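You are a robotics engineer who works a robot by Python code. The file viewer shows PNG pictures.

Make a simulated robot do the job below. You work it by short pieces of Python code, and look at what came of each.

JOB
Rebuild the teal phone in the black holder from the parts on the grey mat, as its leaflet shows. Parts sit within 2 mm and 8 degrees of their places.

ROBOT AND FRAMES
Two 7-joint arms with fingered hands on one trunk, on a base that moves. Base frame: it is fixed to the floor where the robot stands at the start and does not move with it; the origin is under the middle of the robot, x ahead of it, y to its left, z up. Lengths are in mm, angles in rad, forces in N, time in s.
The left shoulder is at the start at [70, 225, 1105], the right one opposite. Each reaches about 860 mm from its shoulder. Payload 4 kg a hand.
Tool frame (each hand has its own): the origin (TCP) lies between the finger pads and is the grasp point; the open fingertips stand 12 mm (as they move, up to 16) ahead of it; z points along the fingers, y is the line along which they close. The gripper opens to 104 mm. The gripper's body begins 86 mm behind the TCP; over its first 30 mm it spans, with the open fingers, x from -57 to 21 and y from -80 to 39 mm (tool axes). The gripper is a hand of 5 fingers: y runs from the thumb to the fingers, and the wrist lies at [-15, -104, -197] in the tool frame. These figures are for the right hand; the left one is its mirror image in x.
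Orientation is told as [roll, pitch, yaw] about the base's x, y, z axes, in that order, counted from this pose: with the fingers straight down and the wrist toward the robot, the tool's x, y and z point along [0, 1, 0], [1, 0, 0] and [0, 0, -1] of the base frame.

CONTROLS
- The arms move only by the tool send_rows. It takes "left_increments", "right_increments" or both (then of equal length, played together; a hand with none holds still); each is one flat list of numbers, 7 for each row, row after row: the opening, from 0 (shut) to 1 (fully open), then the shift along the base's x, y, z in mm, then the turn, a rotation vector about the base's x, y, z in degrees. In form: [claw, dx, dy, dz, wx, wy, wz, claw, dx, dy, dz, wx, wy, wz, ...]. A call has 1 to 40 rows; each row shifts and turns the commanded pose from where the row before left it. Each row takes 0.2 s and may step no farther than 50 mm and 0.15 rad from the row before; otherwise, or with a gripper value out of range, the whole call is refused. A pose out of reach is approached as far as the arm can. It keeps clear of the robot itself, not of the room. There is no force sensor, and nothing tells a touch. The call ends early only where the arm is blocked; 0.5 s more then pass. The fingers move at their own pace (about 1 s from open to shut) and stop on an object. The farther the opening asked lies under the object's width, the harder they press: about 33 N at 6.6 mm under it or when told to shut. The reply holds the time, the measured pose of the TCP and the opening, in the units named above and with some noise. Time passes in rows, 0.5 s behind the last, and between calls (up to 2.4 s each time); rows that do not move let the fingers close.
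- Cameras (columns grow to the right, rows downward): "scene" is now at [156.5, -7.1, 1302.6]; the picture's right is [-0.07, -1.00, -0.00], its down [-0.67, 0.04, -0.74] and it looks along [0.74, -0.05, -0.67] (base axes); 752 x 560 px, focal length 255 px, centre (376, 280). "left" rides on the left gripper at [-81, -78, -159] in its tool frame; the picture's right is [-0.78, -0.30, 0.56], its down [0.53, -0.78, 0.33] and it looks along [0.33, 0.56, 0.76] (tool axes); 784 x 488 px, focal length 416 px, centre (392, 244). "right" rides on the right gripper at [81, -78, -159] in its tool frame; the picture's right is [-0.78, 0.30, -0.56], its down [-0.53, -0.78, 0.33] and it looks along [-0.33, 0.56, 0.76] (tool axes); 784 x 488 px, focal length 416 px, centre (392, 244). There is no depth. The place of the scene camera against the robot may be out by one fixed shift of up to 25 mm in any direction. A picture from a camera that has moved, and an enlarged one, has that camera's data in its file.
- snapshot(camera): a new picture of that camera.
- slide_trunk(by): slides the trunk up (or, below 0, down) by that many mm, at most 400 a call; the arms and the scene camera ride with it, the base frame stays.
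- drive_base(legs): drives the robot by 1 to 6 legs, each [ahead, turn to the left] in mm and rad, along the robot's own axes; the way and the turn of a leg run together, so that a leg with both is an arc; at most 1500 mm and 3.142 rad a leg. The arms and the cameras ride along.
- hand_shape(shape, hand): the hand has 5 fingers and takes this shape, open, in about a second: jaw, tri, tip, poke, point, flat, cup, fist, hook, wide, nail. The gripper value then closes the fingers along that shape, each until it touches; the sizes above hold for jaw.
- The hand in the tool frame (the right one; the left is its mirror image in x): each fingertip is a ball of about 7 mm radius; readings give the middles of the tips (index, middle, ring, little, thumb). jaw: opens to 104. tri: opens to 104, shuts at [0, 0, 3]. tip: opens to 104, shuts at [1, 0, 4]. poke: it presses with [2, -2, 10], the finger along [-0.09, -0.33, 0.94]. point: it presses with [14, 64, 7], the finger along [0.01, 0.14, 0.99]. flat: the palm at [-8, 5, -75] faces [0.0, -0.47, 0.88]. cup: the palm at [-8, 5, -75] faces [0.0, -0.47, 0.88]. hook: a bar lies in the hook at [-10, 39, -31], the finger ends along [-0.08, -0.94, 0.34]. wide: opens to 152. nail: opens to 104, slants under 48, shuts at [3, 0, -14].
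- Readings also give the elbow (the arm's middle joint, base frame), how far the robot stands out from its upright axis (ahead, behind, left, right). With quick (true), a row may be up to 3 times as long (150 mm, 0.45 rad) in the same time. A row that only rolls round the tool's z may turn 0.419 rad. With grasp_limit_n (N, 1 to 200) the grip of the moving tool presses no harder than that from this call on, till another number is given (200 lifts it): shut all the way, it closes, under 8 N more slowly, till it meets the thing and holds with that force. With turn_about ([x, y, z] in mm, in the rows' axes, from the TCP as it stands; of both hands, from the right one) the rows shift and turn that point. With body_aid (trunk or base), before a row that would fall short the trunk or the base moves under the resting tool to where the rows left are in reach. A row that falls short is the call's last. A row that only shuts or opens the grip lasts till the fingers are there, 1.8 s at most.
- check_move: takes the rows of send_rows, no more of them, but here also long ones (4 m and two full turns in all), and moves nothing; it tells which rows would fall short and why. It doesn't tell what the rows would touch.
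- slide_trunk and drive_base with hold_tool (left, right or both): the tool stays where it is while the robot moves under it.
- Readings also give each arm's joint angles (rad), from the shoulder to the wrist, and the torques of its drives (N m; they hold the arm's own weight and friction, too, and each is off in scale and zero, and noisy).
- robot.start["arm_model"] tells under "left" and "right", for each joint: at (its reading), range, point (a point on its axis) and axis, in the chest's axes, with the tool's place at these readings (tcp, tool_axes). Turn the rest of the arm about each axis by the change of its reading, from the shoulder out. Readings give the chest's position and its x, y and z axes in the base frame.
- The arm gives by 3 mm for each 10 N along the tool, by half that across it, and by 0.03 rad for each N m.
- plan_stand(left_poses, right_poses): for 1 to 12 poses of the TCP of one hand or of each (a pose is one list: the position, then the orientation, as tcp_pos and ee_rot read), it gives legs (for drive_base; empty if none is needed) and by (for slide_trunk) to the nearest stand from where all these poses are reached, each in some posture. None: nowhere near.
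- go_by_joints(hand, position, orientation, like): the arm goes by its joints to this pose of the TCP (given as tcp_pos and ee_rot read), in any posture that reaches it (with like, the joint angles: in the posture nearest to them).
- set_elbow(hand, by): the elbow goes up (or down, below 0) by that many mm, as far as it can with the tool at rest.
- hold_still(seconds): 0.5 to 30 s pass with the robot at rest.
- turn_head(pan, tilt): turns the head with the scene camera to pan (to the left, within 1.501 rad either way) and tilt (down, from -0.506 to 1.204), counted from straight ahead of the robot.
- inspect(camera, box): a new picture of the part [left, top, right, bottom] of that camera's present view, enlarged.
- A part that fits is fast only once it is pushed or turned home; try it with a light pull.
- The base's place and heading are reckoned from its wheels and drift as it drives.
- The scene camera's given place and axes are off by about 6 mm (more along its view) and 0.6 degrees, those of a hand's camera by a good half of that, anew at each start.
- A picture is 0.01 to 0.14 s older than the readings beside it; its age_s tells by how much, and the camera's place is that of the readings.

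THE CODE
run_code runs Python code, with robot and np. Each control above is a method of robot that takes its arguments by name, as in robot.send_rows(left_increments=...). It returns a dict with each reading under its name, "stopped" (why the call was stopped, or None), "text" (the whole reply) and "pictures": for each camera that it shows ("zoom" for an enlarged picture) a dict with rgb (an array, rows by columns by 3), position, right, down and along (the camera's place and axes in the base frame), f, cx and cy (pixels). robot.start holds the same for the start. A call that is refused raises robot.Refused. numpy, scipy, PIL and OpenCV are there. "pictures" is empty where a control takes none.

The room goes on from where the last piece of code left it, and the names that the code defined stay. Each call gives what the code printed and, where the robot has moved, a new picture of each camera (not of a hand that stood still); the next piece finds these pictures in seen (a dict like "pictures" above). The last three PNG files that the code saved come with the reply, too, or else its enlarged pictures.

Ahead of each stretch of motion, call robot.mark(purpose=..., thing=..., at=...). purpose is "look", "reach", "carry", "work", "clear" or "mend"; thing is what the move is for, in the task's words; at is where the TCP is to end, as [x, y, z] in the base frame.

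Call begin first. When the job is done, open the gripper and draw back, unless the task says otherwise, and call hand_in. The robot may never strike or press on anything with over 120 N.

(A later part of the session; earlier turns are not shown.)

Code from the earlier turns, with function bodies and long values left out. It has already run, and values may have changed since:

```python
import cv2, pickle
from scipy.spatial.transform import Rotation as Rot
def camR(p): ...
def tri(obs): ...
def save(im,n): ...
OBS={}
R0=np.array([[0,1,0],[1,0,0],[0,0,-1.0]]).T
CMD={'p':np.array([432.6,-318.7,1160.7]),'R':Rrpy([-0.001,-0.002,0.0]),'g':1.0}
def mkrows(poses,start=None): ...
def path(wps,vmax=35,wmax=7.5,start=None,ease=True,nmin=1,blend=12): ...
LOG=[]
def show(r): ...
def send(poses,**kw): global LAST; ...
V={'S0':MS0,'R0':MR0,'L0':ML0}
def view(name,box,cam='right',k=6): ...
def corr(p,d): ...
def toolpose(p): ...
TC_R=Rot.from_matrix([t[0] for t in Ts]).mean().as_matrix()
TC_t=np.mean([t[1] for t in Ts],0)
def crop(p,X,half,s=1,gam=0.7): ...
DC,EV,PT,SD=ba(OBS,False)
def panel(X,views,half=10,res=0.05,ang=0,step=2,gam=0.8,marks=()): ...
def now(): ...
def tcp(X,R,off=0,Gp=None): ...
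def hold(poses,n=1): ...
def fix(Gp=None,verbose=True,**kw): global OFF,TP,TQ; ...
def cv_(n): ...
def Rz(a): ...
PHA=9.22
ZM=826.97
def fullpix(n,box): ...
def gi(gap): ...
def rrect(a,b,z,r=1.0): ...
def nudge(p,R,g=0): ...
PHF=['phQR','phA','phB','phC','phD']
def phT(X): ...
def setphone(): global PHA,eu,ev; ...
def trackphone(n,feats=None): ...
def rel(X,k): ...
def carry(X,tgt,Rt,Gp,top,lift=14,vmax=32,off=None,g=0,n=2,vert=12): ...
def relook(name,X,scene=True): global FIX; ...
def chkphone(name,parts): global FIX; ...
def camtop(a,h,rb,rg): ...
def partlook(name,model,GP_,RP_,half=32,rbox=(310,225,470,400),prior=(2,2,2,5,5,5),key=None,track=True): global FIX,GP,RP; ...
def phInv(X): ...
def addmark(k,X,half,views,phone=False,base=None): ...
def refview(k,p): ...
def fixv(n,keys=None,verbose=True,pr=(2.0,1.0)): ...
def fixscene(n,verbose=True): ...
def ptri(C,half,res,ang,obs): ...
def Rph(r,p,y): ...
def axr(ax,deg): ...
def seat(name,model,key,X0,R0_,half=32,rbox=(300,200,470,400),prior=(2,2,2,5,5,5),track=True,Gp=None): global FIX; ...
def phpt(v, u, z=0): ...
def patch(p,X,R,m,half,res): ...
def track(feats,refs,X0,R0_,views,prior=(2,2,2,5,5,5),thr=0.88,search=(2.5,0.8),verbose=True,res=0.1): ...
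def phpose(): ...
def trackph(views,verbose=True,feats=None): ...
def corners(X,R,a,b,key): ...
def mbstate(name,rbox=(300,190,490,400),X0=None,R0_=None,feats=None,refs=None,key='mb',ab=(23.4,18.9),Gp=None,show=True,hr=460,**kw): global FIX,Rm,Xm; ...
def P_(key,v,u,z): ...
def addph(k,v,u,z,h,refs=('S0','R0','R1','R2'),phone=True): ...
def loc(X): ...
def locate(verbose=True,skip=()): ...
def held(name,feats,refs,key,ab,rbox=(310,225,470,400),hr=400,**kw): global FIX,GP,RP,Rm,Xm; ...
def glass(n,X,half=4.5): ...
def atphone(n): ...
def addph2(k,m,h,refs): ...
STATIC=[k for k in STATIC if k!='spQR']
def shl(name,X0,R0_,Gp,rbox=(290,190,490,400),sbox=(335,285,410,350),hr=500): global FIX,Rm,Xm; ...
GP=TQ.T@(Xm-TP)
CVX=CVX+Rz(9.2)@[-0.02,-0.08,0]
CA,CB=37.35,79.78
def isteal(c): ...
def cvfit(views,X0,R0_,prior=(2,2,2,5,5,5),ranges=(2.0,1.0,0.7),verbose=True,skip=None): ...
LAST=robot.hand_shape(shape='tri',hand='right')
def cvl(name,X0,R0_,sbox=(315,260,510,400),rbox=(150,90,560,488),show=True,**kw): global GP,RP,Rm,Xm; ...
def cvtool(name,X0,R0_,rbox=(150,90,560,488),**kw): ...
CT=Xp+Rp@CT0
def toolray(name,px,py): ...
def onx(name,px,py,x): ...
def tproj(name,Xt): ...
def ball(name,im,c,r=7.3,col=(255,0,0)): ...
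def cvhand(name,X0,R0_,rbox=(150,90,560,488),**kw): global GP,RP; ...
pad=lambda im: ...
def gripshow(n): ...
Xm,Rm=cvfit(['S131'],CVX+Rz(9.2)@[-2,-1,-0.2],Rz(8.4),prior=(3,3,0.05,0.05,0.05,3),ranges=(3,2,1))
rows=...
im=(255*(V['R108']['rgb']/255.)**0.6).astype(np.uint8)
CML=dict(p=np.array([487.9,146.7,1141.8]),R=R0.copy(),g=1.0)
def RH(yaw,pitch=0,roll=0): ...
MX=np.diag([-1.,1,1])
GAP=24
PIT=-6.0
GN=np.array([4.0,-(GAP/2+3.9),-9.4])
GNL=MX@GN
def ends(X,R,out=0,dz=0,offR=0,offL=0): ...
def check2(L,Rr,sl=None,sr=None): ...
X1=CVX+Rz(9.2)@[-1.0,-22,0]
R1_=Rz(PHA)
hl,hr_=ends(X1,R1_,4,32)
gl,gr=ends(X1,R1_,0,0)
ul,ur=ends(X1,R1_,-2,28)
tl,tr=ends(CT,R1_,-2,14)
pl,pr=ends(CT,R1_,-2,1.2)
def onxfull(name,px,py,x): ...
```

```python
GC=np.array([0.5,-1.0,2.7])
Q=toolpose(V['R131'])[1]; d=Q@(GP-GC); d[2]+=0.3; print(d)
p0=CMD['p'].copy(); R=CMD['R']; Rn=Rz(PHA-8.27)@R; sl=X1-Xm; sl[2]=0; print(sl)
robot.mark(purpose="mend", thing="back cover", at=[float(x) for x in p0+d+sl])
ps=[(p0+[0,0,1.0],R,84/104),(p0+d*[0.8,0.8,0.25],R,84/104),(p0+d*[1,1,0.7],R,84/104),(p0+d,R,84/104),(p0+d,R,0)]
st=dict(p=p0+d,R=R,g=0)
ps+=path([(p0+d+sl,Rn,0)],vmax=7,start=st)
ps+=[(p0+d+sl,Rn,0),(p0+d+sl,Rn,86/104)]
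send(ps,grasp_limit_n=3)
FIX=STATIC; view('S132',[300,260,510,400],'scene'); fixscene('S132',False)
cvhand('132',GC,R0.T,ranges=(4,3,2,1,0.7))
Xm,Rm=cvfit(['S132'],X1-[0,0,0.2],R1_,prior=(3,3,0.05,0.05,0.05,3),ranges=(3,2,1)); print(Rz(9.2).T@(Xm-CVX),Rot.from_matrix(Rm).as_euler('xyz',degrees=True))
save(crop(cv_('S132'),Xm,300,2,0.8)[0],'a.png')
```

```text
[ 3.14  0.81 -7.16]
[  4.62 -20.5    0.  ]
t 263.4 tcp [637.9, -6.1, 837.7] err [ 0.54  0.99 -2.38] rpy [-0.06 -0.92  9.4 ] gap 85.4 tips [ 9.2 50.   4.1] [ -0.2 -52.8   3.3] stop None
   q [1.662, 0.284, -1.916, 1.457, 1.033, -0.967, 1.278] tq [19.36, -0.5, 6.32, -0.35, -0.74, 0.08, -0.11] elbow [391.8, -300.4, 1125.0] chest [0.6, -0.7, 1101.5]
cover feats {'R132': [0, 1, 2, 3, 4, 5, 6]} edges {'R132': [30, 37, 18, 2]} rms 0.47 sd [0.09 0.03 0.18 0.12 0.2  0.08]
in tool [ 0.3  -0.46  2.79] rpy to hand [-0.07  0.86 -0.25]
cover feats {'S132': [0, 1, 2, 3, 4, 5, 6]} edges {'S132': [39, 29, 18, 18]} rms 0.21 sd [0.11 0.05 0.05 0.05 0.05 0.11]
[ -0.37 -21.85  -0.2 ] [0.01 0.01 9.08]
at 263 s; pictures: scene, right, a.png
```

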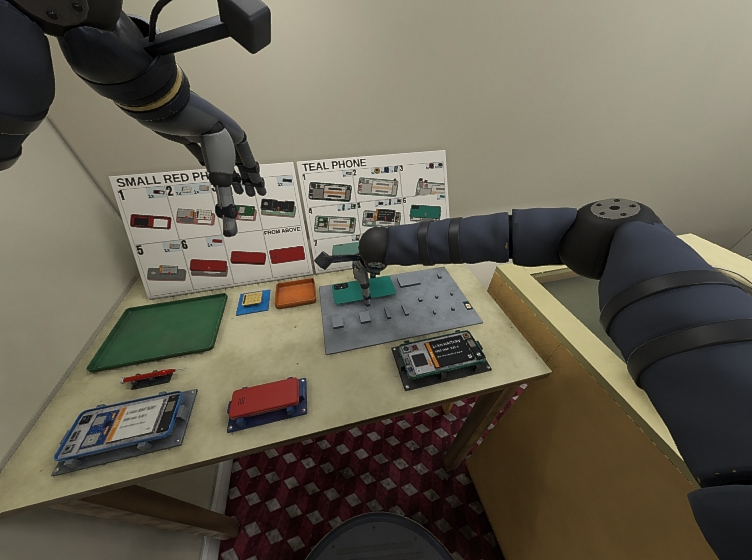

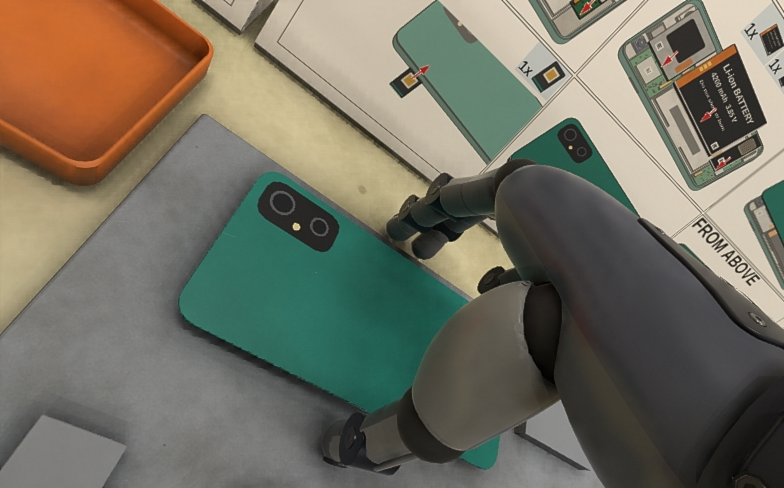

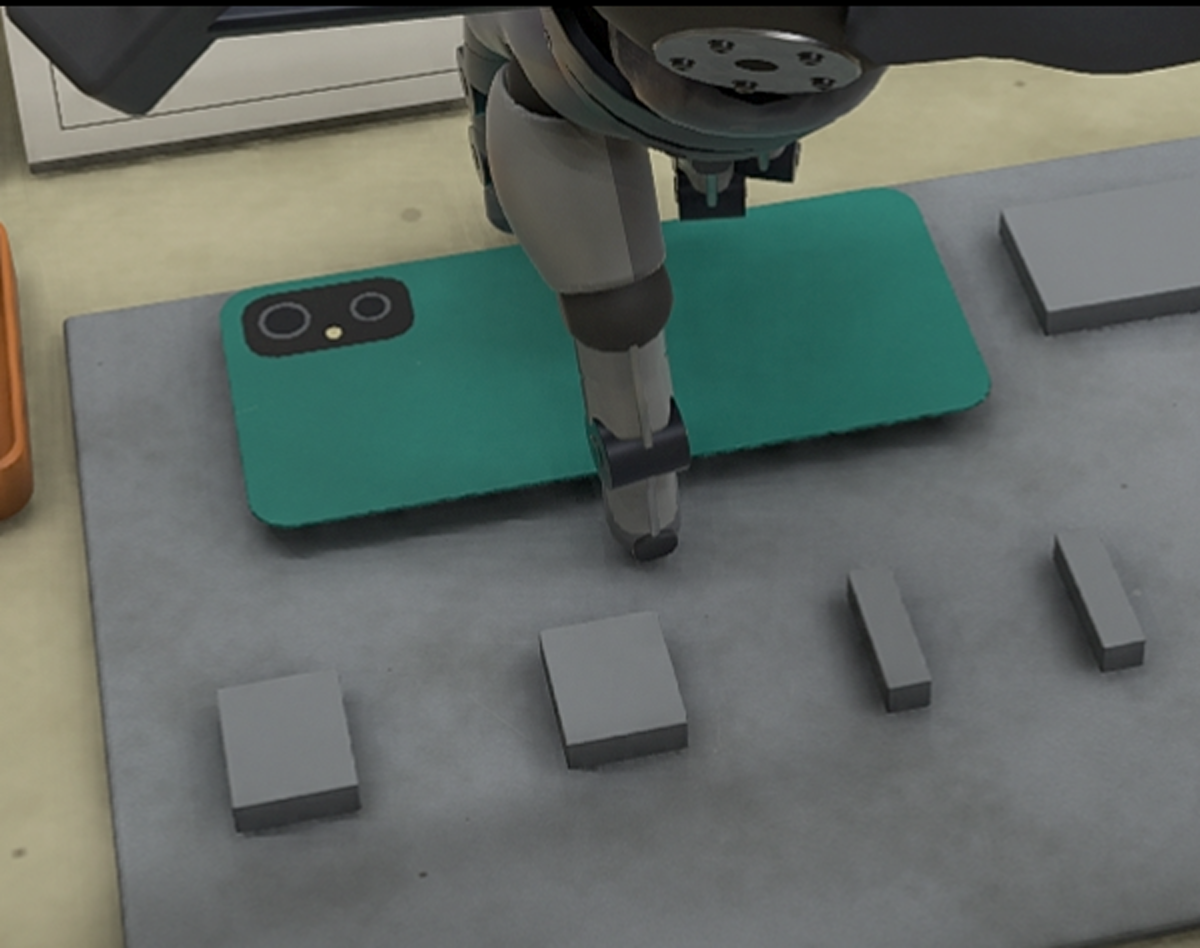

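```python
def showL(r):
    e=np.degrees(r['left_ee_rot']); ft=np.array(r['left_fingertips'])
    print('  L tcp',r['left_tcp_pos'],'err',np.array(r['left_tcp_pos'])-CML['p'],'rpy',e,'gap',r['left_finger_gap'],'tips',ft[0],ft[4]); print('   q',r['left_joint angles'],'tq',r['left_joint torques'],'elbow',r['left_elbow'])
def send2(L,Rr,**kw):
    global LAST
    n=max(len(L),len(Rr)); cur=lambda C:[(C['p'],C['R'],C['g'])]
    L=(L or cur(CML)); Rr=(Rr or cur(CMD)); L=L+[L[-1]]*(n-len(L)); Rr=Rr+[Rr[-1]]*(n-len(Rr)); assert n<=40
    r=robot.send_rows(left_increments=mkrows(L,CML),right_increments=mkrows(Rr),**kw)
    CML.update(p=np.array(L[-1][0],float),R=L[-1][1],g=L[-1][2]); CMD.update(p=np.array(Rr[-1][0],float),R=Rr[-1][1],g=Rr[-1][2])
    LAST=r; LOG.append((dict(CMD,L=dict(CML)),{k:v for k,v in r.items() if k!='pictures'})); show(r); showL(r)
    if r['stopped']: print(r['text'])
    return r
XC=np.r_[Xm[:2],835.0]; RC_=Rz(9.08)
hl,hr_=ends(XC,RC_,16,40)
pr_=path([(CMD['p']+[0,0,22],CMD['R'],CMD['g']),(hr_[0],hr_[1],0.95)],vmax=30,wmax=8,blend=6)
Rm_=Rz(-35)@R0
pl_=path([(np.array([560,175,1020.]),Rm_,1.0),(hl[0]+[0,6,35],hl[1],1.0),(hl[0],hl[1],1.0)],vmax=38,wmax=8,start=CML,blend=15)
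pl_=[(CML['p'],R0,1.0)]*3+pl_
print(len(pr_),len(pl_)); n=max(len(pr_),len(pl_)); pr_=hold(pr_,n-len(pr_)); pl_=hold(pl_,n-len(pl_))
print(check2(pl_,pr_))
for a,b in zip(pl_,pr_):
    camr=b[0]+b[1]@[81,-78,-159]; caml=a[0]+a[1]@[-81,-78,-159]; print(np.round(a[0]),np.round(b[0]),round(np.linalg.norm(camr-a[0])),round(np.linalg.norm(camr-caml)),round(np.linalg.norm(camr-(a[0]+a[1]@[0,-20,-100]))))
```

```text
17 18
every row is in reach
left fingertips at the last pose, as now bent (base frame): [[631.0, 13.0, 870.0], [648.0, 14.0, 869.0], [665.0, 16.0, 873.0], [679.0, 24.0, 891.0], [618.0, 129.0, 858.0]]
right fingertips at the last pose, as now bent (base frame): [[636.0, -36.0, 867.0], [654.0, -33.0, 867.0], [680.0, -93.0, 921.0], [692.0, -92.0, 928.0], [661.0, -134.0, 858.0]]
[ 488.  147. 1142.] [637.  -7. 843.] 175 329 267
[ 488.  147. 1142.] [637.  -7. 853.] 167 320 258
[ 488.  147. 1142.] [638.  -9. 862.] 162 311 252
[ 490.  148. 1138.] [639. -14. 863.] 168 306 253
[ 497.  150. 1127.] [640. -21. 863.] 175 297 253
[ 507.  154. 1109.] [641. -27. 863.] 184 287 253
[ 522.  160. 1083.] [643. -34. 864.] 199 279 255
[ 539.  167. 1056.] [644. -40. 864.] 221 279 264
[ 555.  173. 1029.] [645. -46. 865.] 248 289 279
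[ 568.  164. 1006.] [647. -53. 865.] 262 300 287
[580. 147. 986.] [648. -59. 866.] 269 310 290
[591. 130. 966.] [649. -66. 866.] 276 321 294
[603. 114. 946.] [650. -72. 866.] 283 333 298
[614.  97. 926.] [652. -78. 867.] 288 342 298
[625.  82. 907.] [652. -81. 867.] 290 347 297
[628.  75. 887.] [653. -84. 867.] 297 348 297
[628.  72. 872.] [653. -84. 867.] 303 347 299
[628.  72. 867.] [653. -84. 867.] 304 346 299
at 263 s; pictures: scene
```

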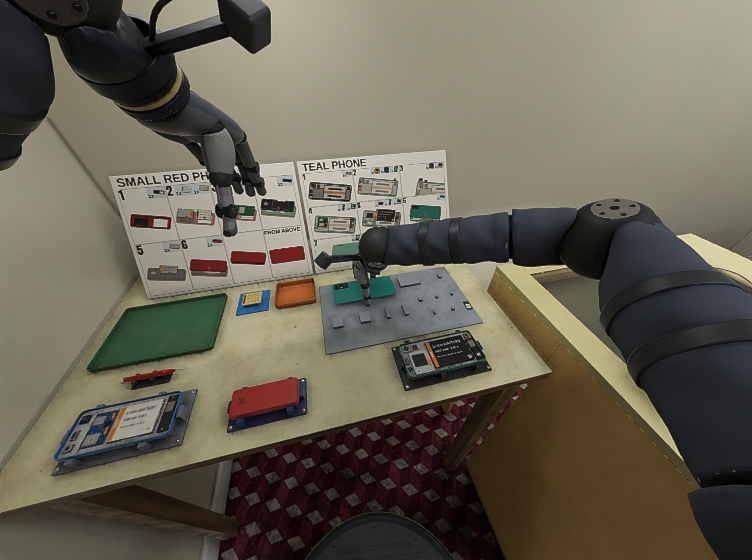

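```python
gl,gr=ends(XC,RC_,0,0)
robot.mark(purpose="reach", thing="back cover", at=[float(x) for x in gr[0]])
send2(pl_,pr_,grasp_limit_n=200)
LAST=robot.hand_shape(shape='nail',hand='right'); CMD['g']=1.0
LAST=robot.hand_shape(shape='nail',hand='left'); CML['g']=1.0; show(LAST); showL(LAST)
```

```text
t 267.5 tcp [653.4, -83.5, 865.3] err [ 0.49  0.94 -2.01] rpy [ 0.17 -6.07 98.72] gap 98.9 tips [ 9.4 55.9  3.7] [  0.1 -57.1   2.1] stop None
   q [1.431, 0.272, -1.41, 0.641, 2.138, -1.407, -1.442] tq [21.87, 0.05, 4.04, 2.35, 0.69, 0.01, -0.09] elbow [390.7, -294.3, 1067.9] chest [1.4, -0.3, 1106.2]
  L tcp [629.1, 69.9, 867.6] err [ 1.12 -1.65  0.29] rpy [  0.    -5.9  -80.67] gap 103.8 tips [-6.2 57.6  2.9] [ -0.4 -59.3   1.8]
   q [1.215, 0.449, -1.072, 1.166, 1.689, -1.223, -0.862] tq [17.76, 1.63, 6.57, 1.92, 0.37, 0.92, 0.09] elbow [357.8, 352.8, 1009.9]
t 269.4 tcp [653.4, -83.6, 865.4] err [ 0.49  0.84 -1.91] rpy [ 0.17 -6.07 98.72] gap 103.2 tips [ 0.2 57.7  3.1] [ -0.7 -60.6   1.3] stop None
   q [1.431, 0.274, -1.41, 0.641, 2.138, -1.407, -1.44] tq [21.47, -0.5, 4.21, 1.99, 0.69, -0.09, -0.15] elbow [390.7, -294.3, 1067.9] chest [1.4, -0.3, 1106.2]
  L tcp [629.1, 69.9, 867.9] err [ 1.12 -1.65  0.59] rpy [  0.    -5.9  -80.67] gap 97.9 tips [ 0.5 58.1  2.8] [ -0.4 -59.3   1.8]
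   q [1.215, 0.45, -1.072, 1.168, 1.689, -1.223, -0.86] tq [17.88, 1.76, 6.6, 1.71, 0.41, 0.76, 0.04] elbow [357.8, 352.8, 1009.9]
at 270 s; pictures: scene, right, left
```

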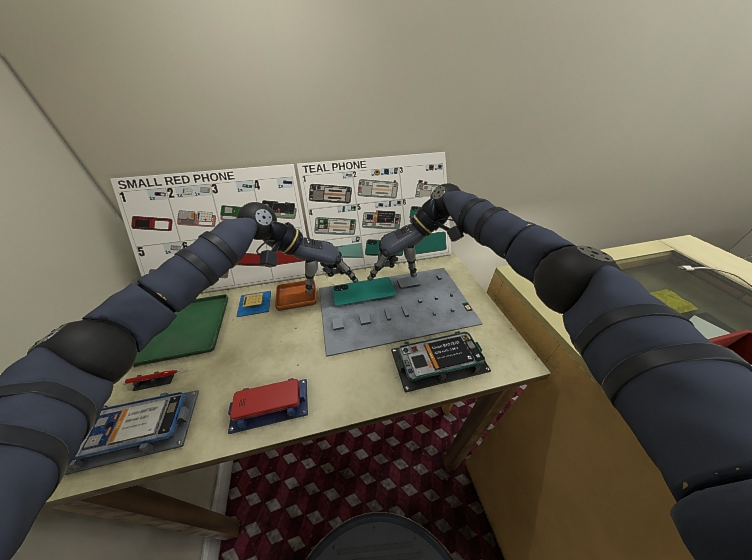

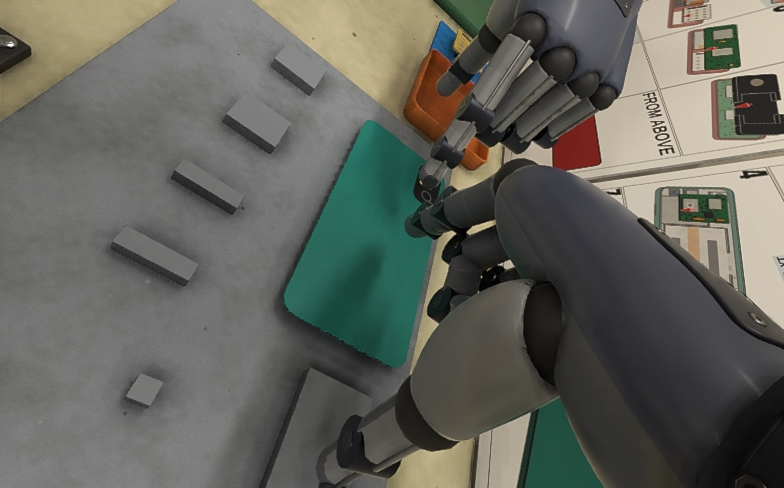

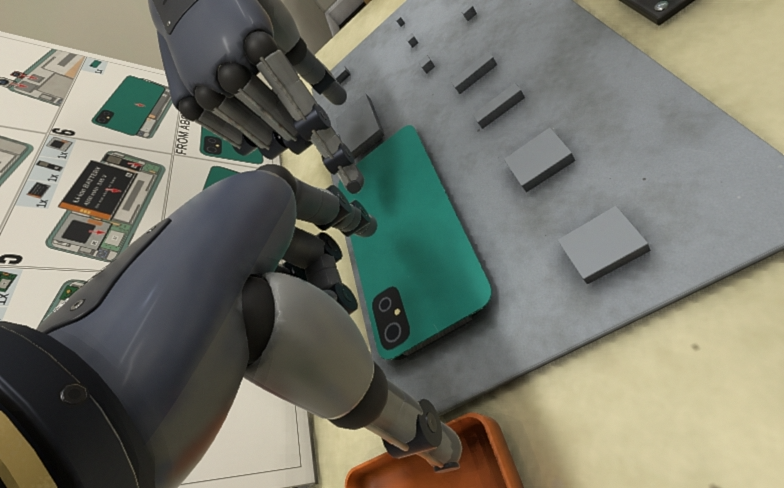

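```python
oR=np.array([0.5,0.6,-2.0]); oL=np.array([1.0,-1.2,0.3])
L=[];Rr=[]
for out,dz,gp in((15,40,86),(12,39,68),(9,38,50),(6,36,34),(4,32,24),(4,25,24),(4,17,24),(4,12,24),(4,11,24),(4,11,24)):
    a,b=ends(XC,RC_,out,dz,oR,oL); L.append((a[0],a[1],gp/104)); Rr.append((b[0],b[1],gp/104))
send2(L,Rr)
FIX=STATIC
view('S133',[280,240,510,400],'scene'); fixscene('S133',True)
view('R133',[150,20,640,488]); view('L133',[144,20,634,488],'left')
a=V['R133']['rgb']; b=V['L133']['rgb'][:,::-1]
g_=lambda im:(255*(im/255.)**0.7).astype(np.uint8)
save(cv2.resize(g_(np.hstack([a[600:,900:2700],b[600:,900:2700]])),None,fx=0.55,fy=0.55,interpolation=cv2.INTER_AREA),'a.png')
save(crop(cv_('S133'),XC,330,2.6,0.75)[0][300:1150],'b.png')
```

```text
t 274.0 tcp [651.9, -71.8, 838.6] err [ 1.38  1.39 -1.71] rpy [ 0.17 -6.07 98.72] gap 23.6 tips [  1.9  19.7 -13.1] [  1.6 -20.  -14.7] stop None
   q [1.386, 0.244, -1.4, 0.618, 2.115, -1.374, -1.463] tq [21.38, 0.12, 4.11, 2.55, 0.66, -0.07, -0.12] elbow [389.5, -284.6, 1049.0] chest [1.5, -0.3, 1106.2]
  L tcp [628.4, 60.8, 836.5] err [-0.47 -0.1  -1.51] rpy [  0.    -5.9  -80.67] gap 24.6 tips [ -2.3  18.6 -14.2] [ -2.7 -20.2 -14.6]
   q [1.171, 0.419, -1.079, 1.134, 1.665, -1.183, -0.892] tq [18.63, 0.4, 6.49, 1.68, 0.47, 0.62, 0.02] elbow [359.5, 343.9, 996.7]
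S133 marks ['spot2', 'spot3', 'spot4', 'spot5', 'spot6', 'spot7', 'spot8', 'spot9', 'sim', 'spotA', 'spotB', 'post1', 'post2', 'scrNR'] x [-0.06  0.08 -0.03 -0.11 -0.02 -0.02] rms 0.46
at 274 s; pictures: scene, right, left, a.png, b.png
```

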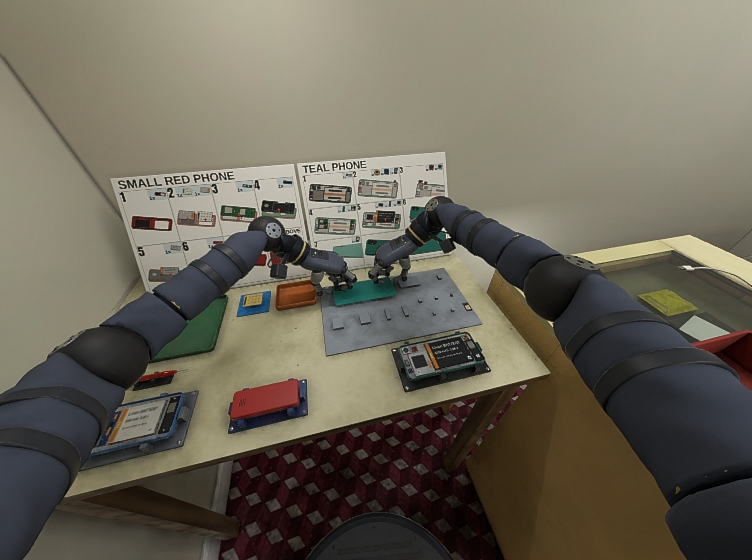

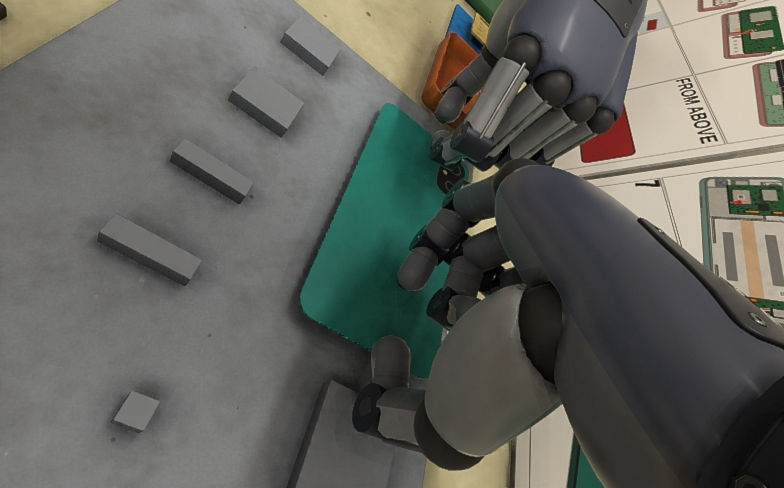

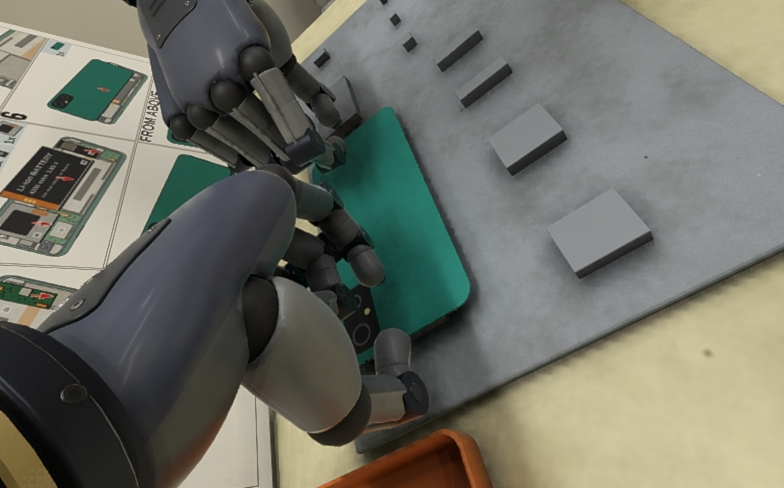

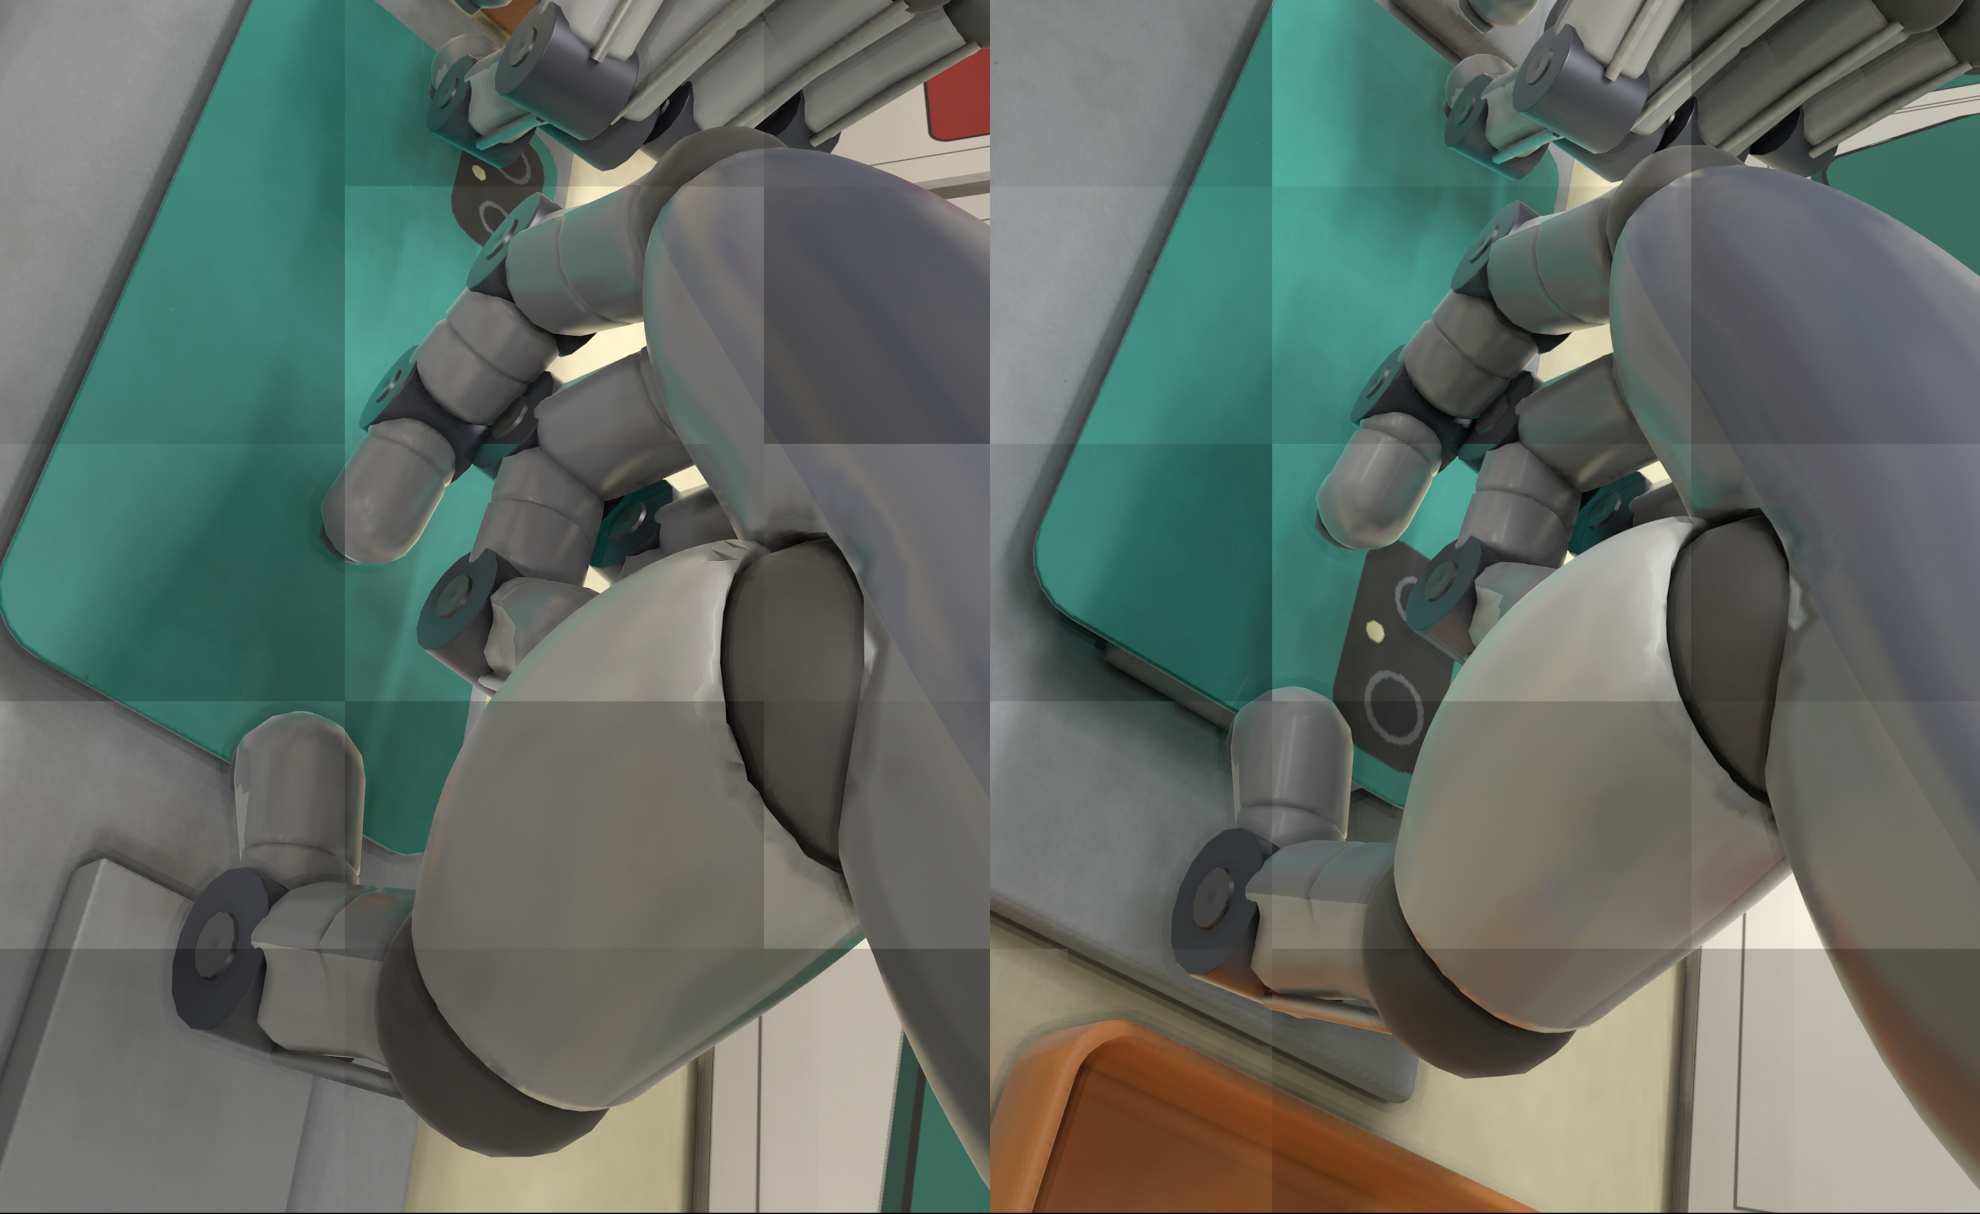

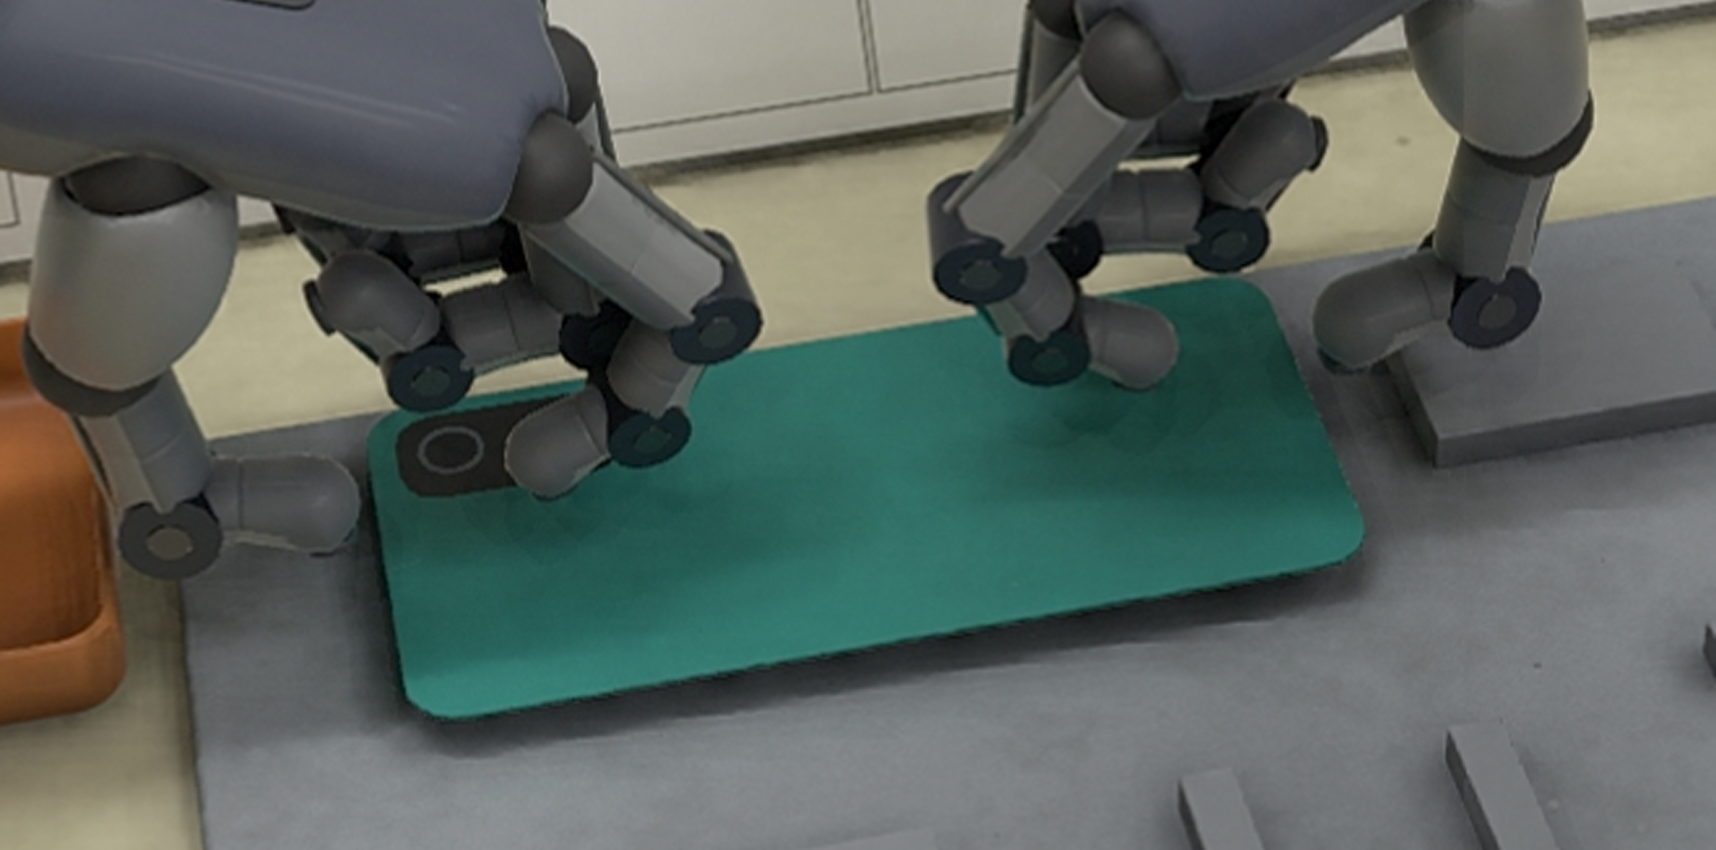

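```python
view('L133f',[300,0,784,488],'left'); view('R133f',[0,0,480,488])
for n in('L133f','R133f'):
    fixv(n,None,True,pr=(4,3))
EV['L133']=EV['L133f'].copy(); EV['R133']=EV['R133f'].copy()
print('pos spread',V['L133f']['position']-V['L133']['position'],V['R133f']['position']-V['R133']['position'])
for vs in(['S133'],['L133f'],['R133f'],['L133f','R133f','S133']):
    X,R=cvfit(vs,XC-[0,0,0.15],RC_,prior=(3,3,0.05,0.05,0.05,3) if vs==['S133'] else (3,3,3,3,3,3),ranges=(3,2,1,0.7)); print(vs,RC_.T@(X-XC),Rot.from_matrix(R).as_euler('xyz',degrees=True))
X=fix(GN); print('right groove rel end',RC_.T@(X-XC)+[0,CB,0])
save(panel(np.r_[(XC+RC_@[0,CB,0])[:2],ZM],['L133f'],(35,16),0.07,9.08,step=2,gam=0.5),'a.png')
save(panel(np.r_[(XC+RC_@[0,CB,0])[:2],835],['L133f'],(35,16),0.07,9.08,step=2,gam=0.5),'b.png')
```

```text
L133f marks ['spot5', 'spot7'] x [-0.19  0.27 -0.66  1.46 -0.86 -0.86] rms 0.02
R133f marks ['spot4', 'spot5'] x [ 0.89 -0.17 -0.66  0.83 -1.72  0.5 ] rms 0.02
pos spread [ 0.  0. -0.] [0. 0. 0.]
cover feats {'S133': [0, 3, 5]} edges {'S133': [46, 25, 18, 15]} rms 0.21 sd [0.11 0.07 0.05 0.05 0.05 0.11]
['S133'] [-0.1   0.04 -0.15] [0.   0.   9.05]
cover feats {'L133f': [0, 2]} edges {'L133f': [46, 3, 11, 11]} rms 0.3 sd [0.13 0.16 0.22 0.08 0.22 0.06]
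['L133f'] [ 0.07 -0.27 -0.33] [-0.09 -0.25  9.26]
cover feats {'R133f': [2, 3, 6]} edges {'R133f': [46, 5, 11, 11]} rms 0.4 sd [0.08 0.25 0.28 0.11 0.18 0.04]
['R133f'] [ 0.   -0.12 -0.23] [0.05 0.   9.28]
cover feats {'L133f': [0, 2], 'R133f': [2, 3, 6], 'S133': [0, 3, 5]} edges {'L133f': [46, 3, 11, 11], 'R133f': [46, 6, 11, 11], 'S133': [46, 25, 18, 15]} rms 0.37 sd [0.03 0.04 0.05 0.04 0.09 0.03]
['L133f', 'R133f', 'S133'] [-0.   -0.1  -0.21] [ 0.03 -0.06  9.28]
locate ['spot4', 'spot5', 'spot7', 'spotB', 'spotD'] shift [-0.49  1.78  1.03] sd [0.07 0.12 0.35] rms 0.02 []
grip point [650.18 -87.7  845.62] off [ 0.96  2.71 -2.38] rpy [ 0.17 -6.14 98.75]
right groove rel end [ 0.79 -1.99 10.62]
at 274 s; pictures: a.png, b.png
```

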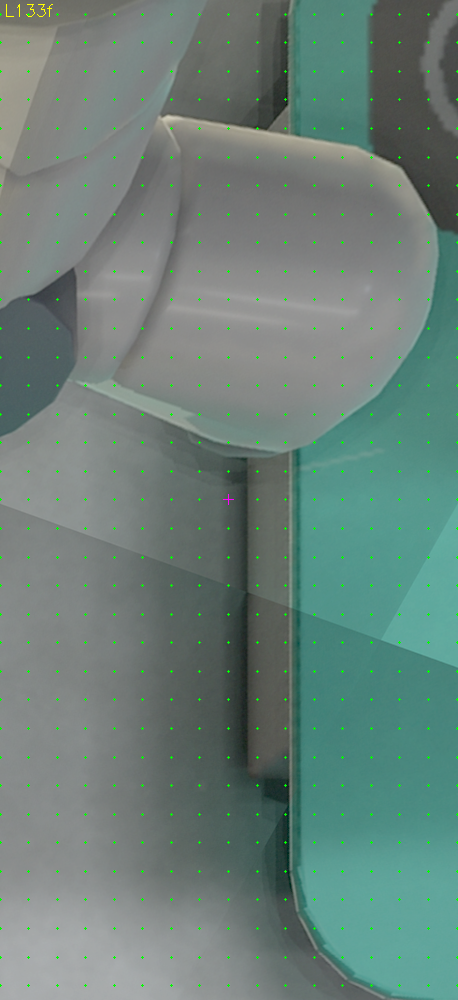

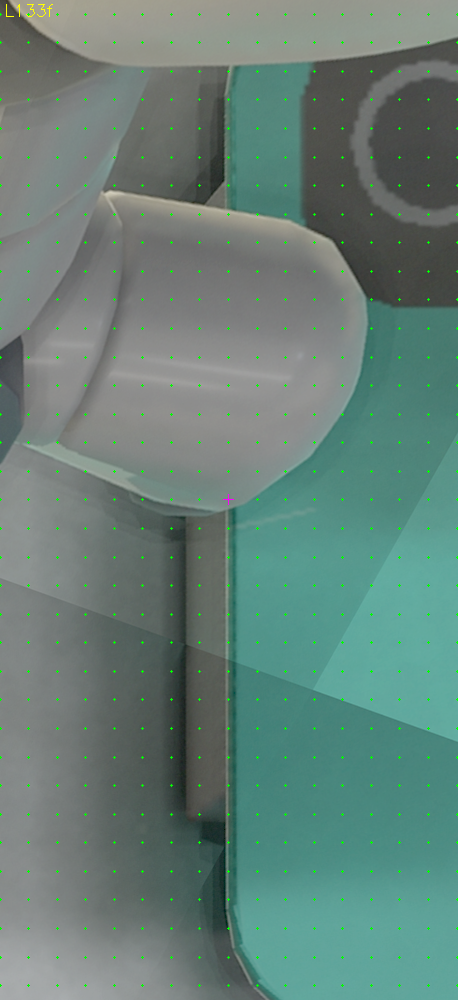

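```python
offS=crop(cv_('S133'),XC,330,2.6)[1]; Wl=V['L133']['rgb'].shape[1]
Sx=lambda x,y:(offS[0]+(x+0.5)/2.6,offS[1]+(y+300+0.5)/2.6)
Rx=lambda x,y:(900+(x+0.5)/0.55,600+(y+0.5)/0.55); Lx=lambda x,y:(Wl-(900+(x+0.5)/0.55),600+(y+0.5)/0.55)
D={'R':{'ip':(Sx(1498,311),Rx(215,944)),'dip':(Sx(1048,357),Rx(390,385)),'pip':(Sx(981,272),Rx(501,252)),'mid':(Sx(1229,241),Rx(452,596))},
   'L':{'ip':(Sx(171,541),Lx(223,898)),'dip':(Sx(651,437),Lx(389,385)),'pip':(Sx(717,328),Lx(492,250)),'mid':(Sx(429,380),Lx(451,581))}}
def zoomat(n,c,h,S=240):
    s=S/(2*h); M=np.array([[s,0,S/2-s*c[0]+0.5*s-0.5],[0,s,S/2-s*c[1]+0.5*s-0.5]]); im=cv2.warpAffine(V[n]['rgb'],M,(S,S),flags=cv2.INTER_CUBIC)
    im=(255*(im/max(60,np.percentile(im,99)))**0.7).clip(0,255).astype(np.uint8); cv2.drawMarker(im,(S//2,S//2),(255,0,0),cv2.MARKER_CROSS,16,1); return im
rows=[]
for h in'RL':
    rows.append(np.hstack([zoomat('S133',D[h][k][0],12,400) for k in D[h]])); rows.append(np.hstack([zoomat(h+'133',D[h][k][1],80,400) for k in D[h]]))
save(np.vstack(rows),'a.png')
```

```text
at 274 s; pictures: a.png
```

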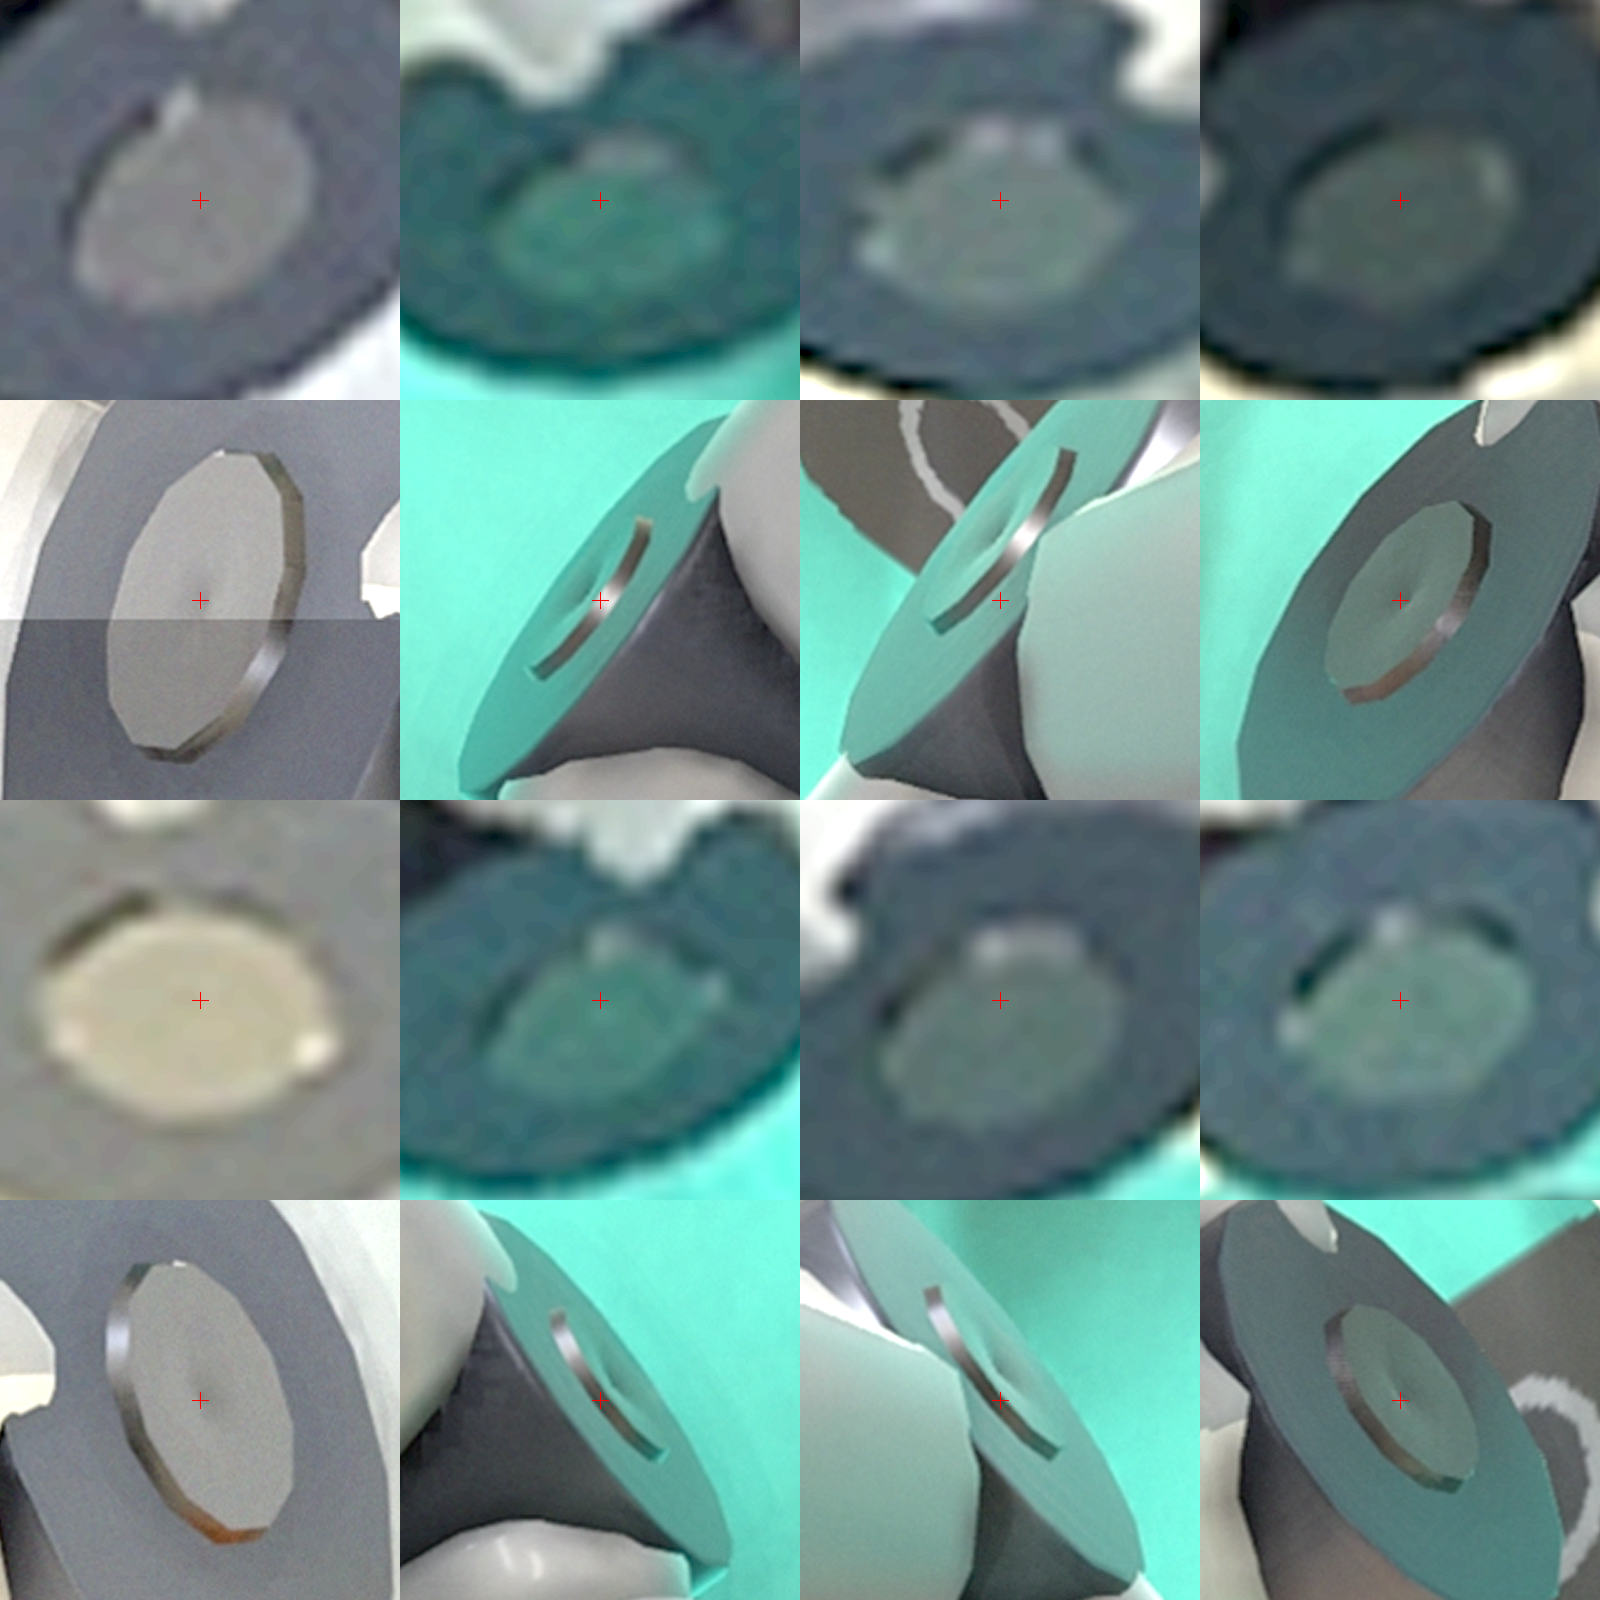

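```python
adj={'R':{'ip':((-5,5),(-4,1)),'dip':((12,37),(-15,-6)),'pip':((-5,30),(-4,-64)),'mid':((2,20),(0,-4))},
     'L':{'ip':((-12,20),(11,-4)),'dip':((0,28),(15,-20)),'pip':((3,40),(2,-33)),'mid':((8,20),(10,-8))}}
W={'R':{},'L':{}}
for h in'RL':
    for k in D[h]:
        s=np.array(D[h][k][0])+np.array(adj[h][k][0])/16.67; q=np.array(D[h][k][1])+np.array(adj[h][k][1])/2.5
        W[h][k],e=tri([(cv_('S133'),*s),(cv_(h+'133'),*q)]); print(h,k,RC_.T@(W[h][k]-XC),e)
TR={k:TQ.T@(W['R'][k]-TP) for k in W['R']}; print(TR)
# left tool pose from its own camera (raw readings, mirrored mount)
def toolposeL(p):
    Rc=camR(p); Q=Rc@(MX@TC_R@MX).T; return np.array(p['position'])-Q@(MX@TC_t),Q
def worldtool(n):
    """tool pose in the world for a hand view that has been fixed on marks"""
    raw=V[n]; P,Q=(toolposeL if raw['cam']=='left' else toolpose)(raw); a=corr(raw,DC[raw['cam']]); b=cv_(n); dR=camR(b)@camR(a).T
    return b['position']+dR@(P-a['position']),dR@Q
for h in'RL':
    P,Q=worldtool(h+'133'); print(h,'tool',P,np.degrees(Rot.from_matrix(Q@R0.T).as_euler('xyz')))
    for k in W[h]: print('   ',k,(MX if h=='L' else np.eye(3))@Q.T@(W[h][k]-P))
print(LAST['left_fingertips'],LAST['right_fingertips'])
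```

```text
R ip [  -5.33 -109.55   20.9 ] [0.07, 0.07]
R dip [ -4.94 -32.05  25.74] [0.12, 0.12]
R pip [ -6.75 -20.4   48.31] [0.04, 0.04]
R mid [  5.26 -65.25  36.07] [0.06, 0.06]
L ip [ -7.45 112.66  19.83] [0.05, 0.05]
L dip [-6.86 34.69 24.42] [0.02, 0.02]
L pip [-8.84 22.68 46.81] [0.01, 0.01]
L mid [ 3.76 68.07 35.01] [0.05, 0.05]
{'ip': array([ 10.  , -42.46, -22.58]), 'dip': array([ 10.04,  35.12, -19.1 ]), 'pip': array([ 11.98,  49.11, -40.29]), 'mid': array([ -0.31,   3.26, -32.94])}
R tool [651.56 -70.39 837.82] [ 0.19 -6.16 98.77]
    ip [ 10.05 -42.51 -22.74]
    dip [ 10.07  35.06 -19.23]
    pip [ 12.02  49.06 -40.41]
    mid [ -0.27   3.21 -33.09]
L tool [627.86  59.88 837.12] [ -0.01  -5.85 -80.72]
    ip [  9.33 -43.17 -22.23]
    dip [  9.02  34.86 -18.85]
    pip [ 11.05  49.08 -39.89]
    mid [ -1.72   2.78 -32.78]
[[-2.3, 18.6, -14.2], [8.8, -3.4, -46.6], [25.2, -6.7, -55.1], [37.3, -8.2, -62.4], [-2.7, -20.2, -14.6]] [[1.9, 19.7, -13.1], [-8.7, -3.9, -47.4], [-24.4, -7.1, -54.4], [-35.6, -8.3, -62.3], [1.6, -20.0, -14.7]]
at 274 s; pictures: none, as the robot has not moved
```

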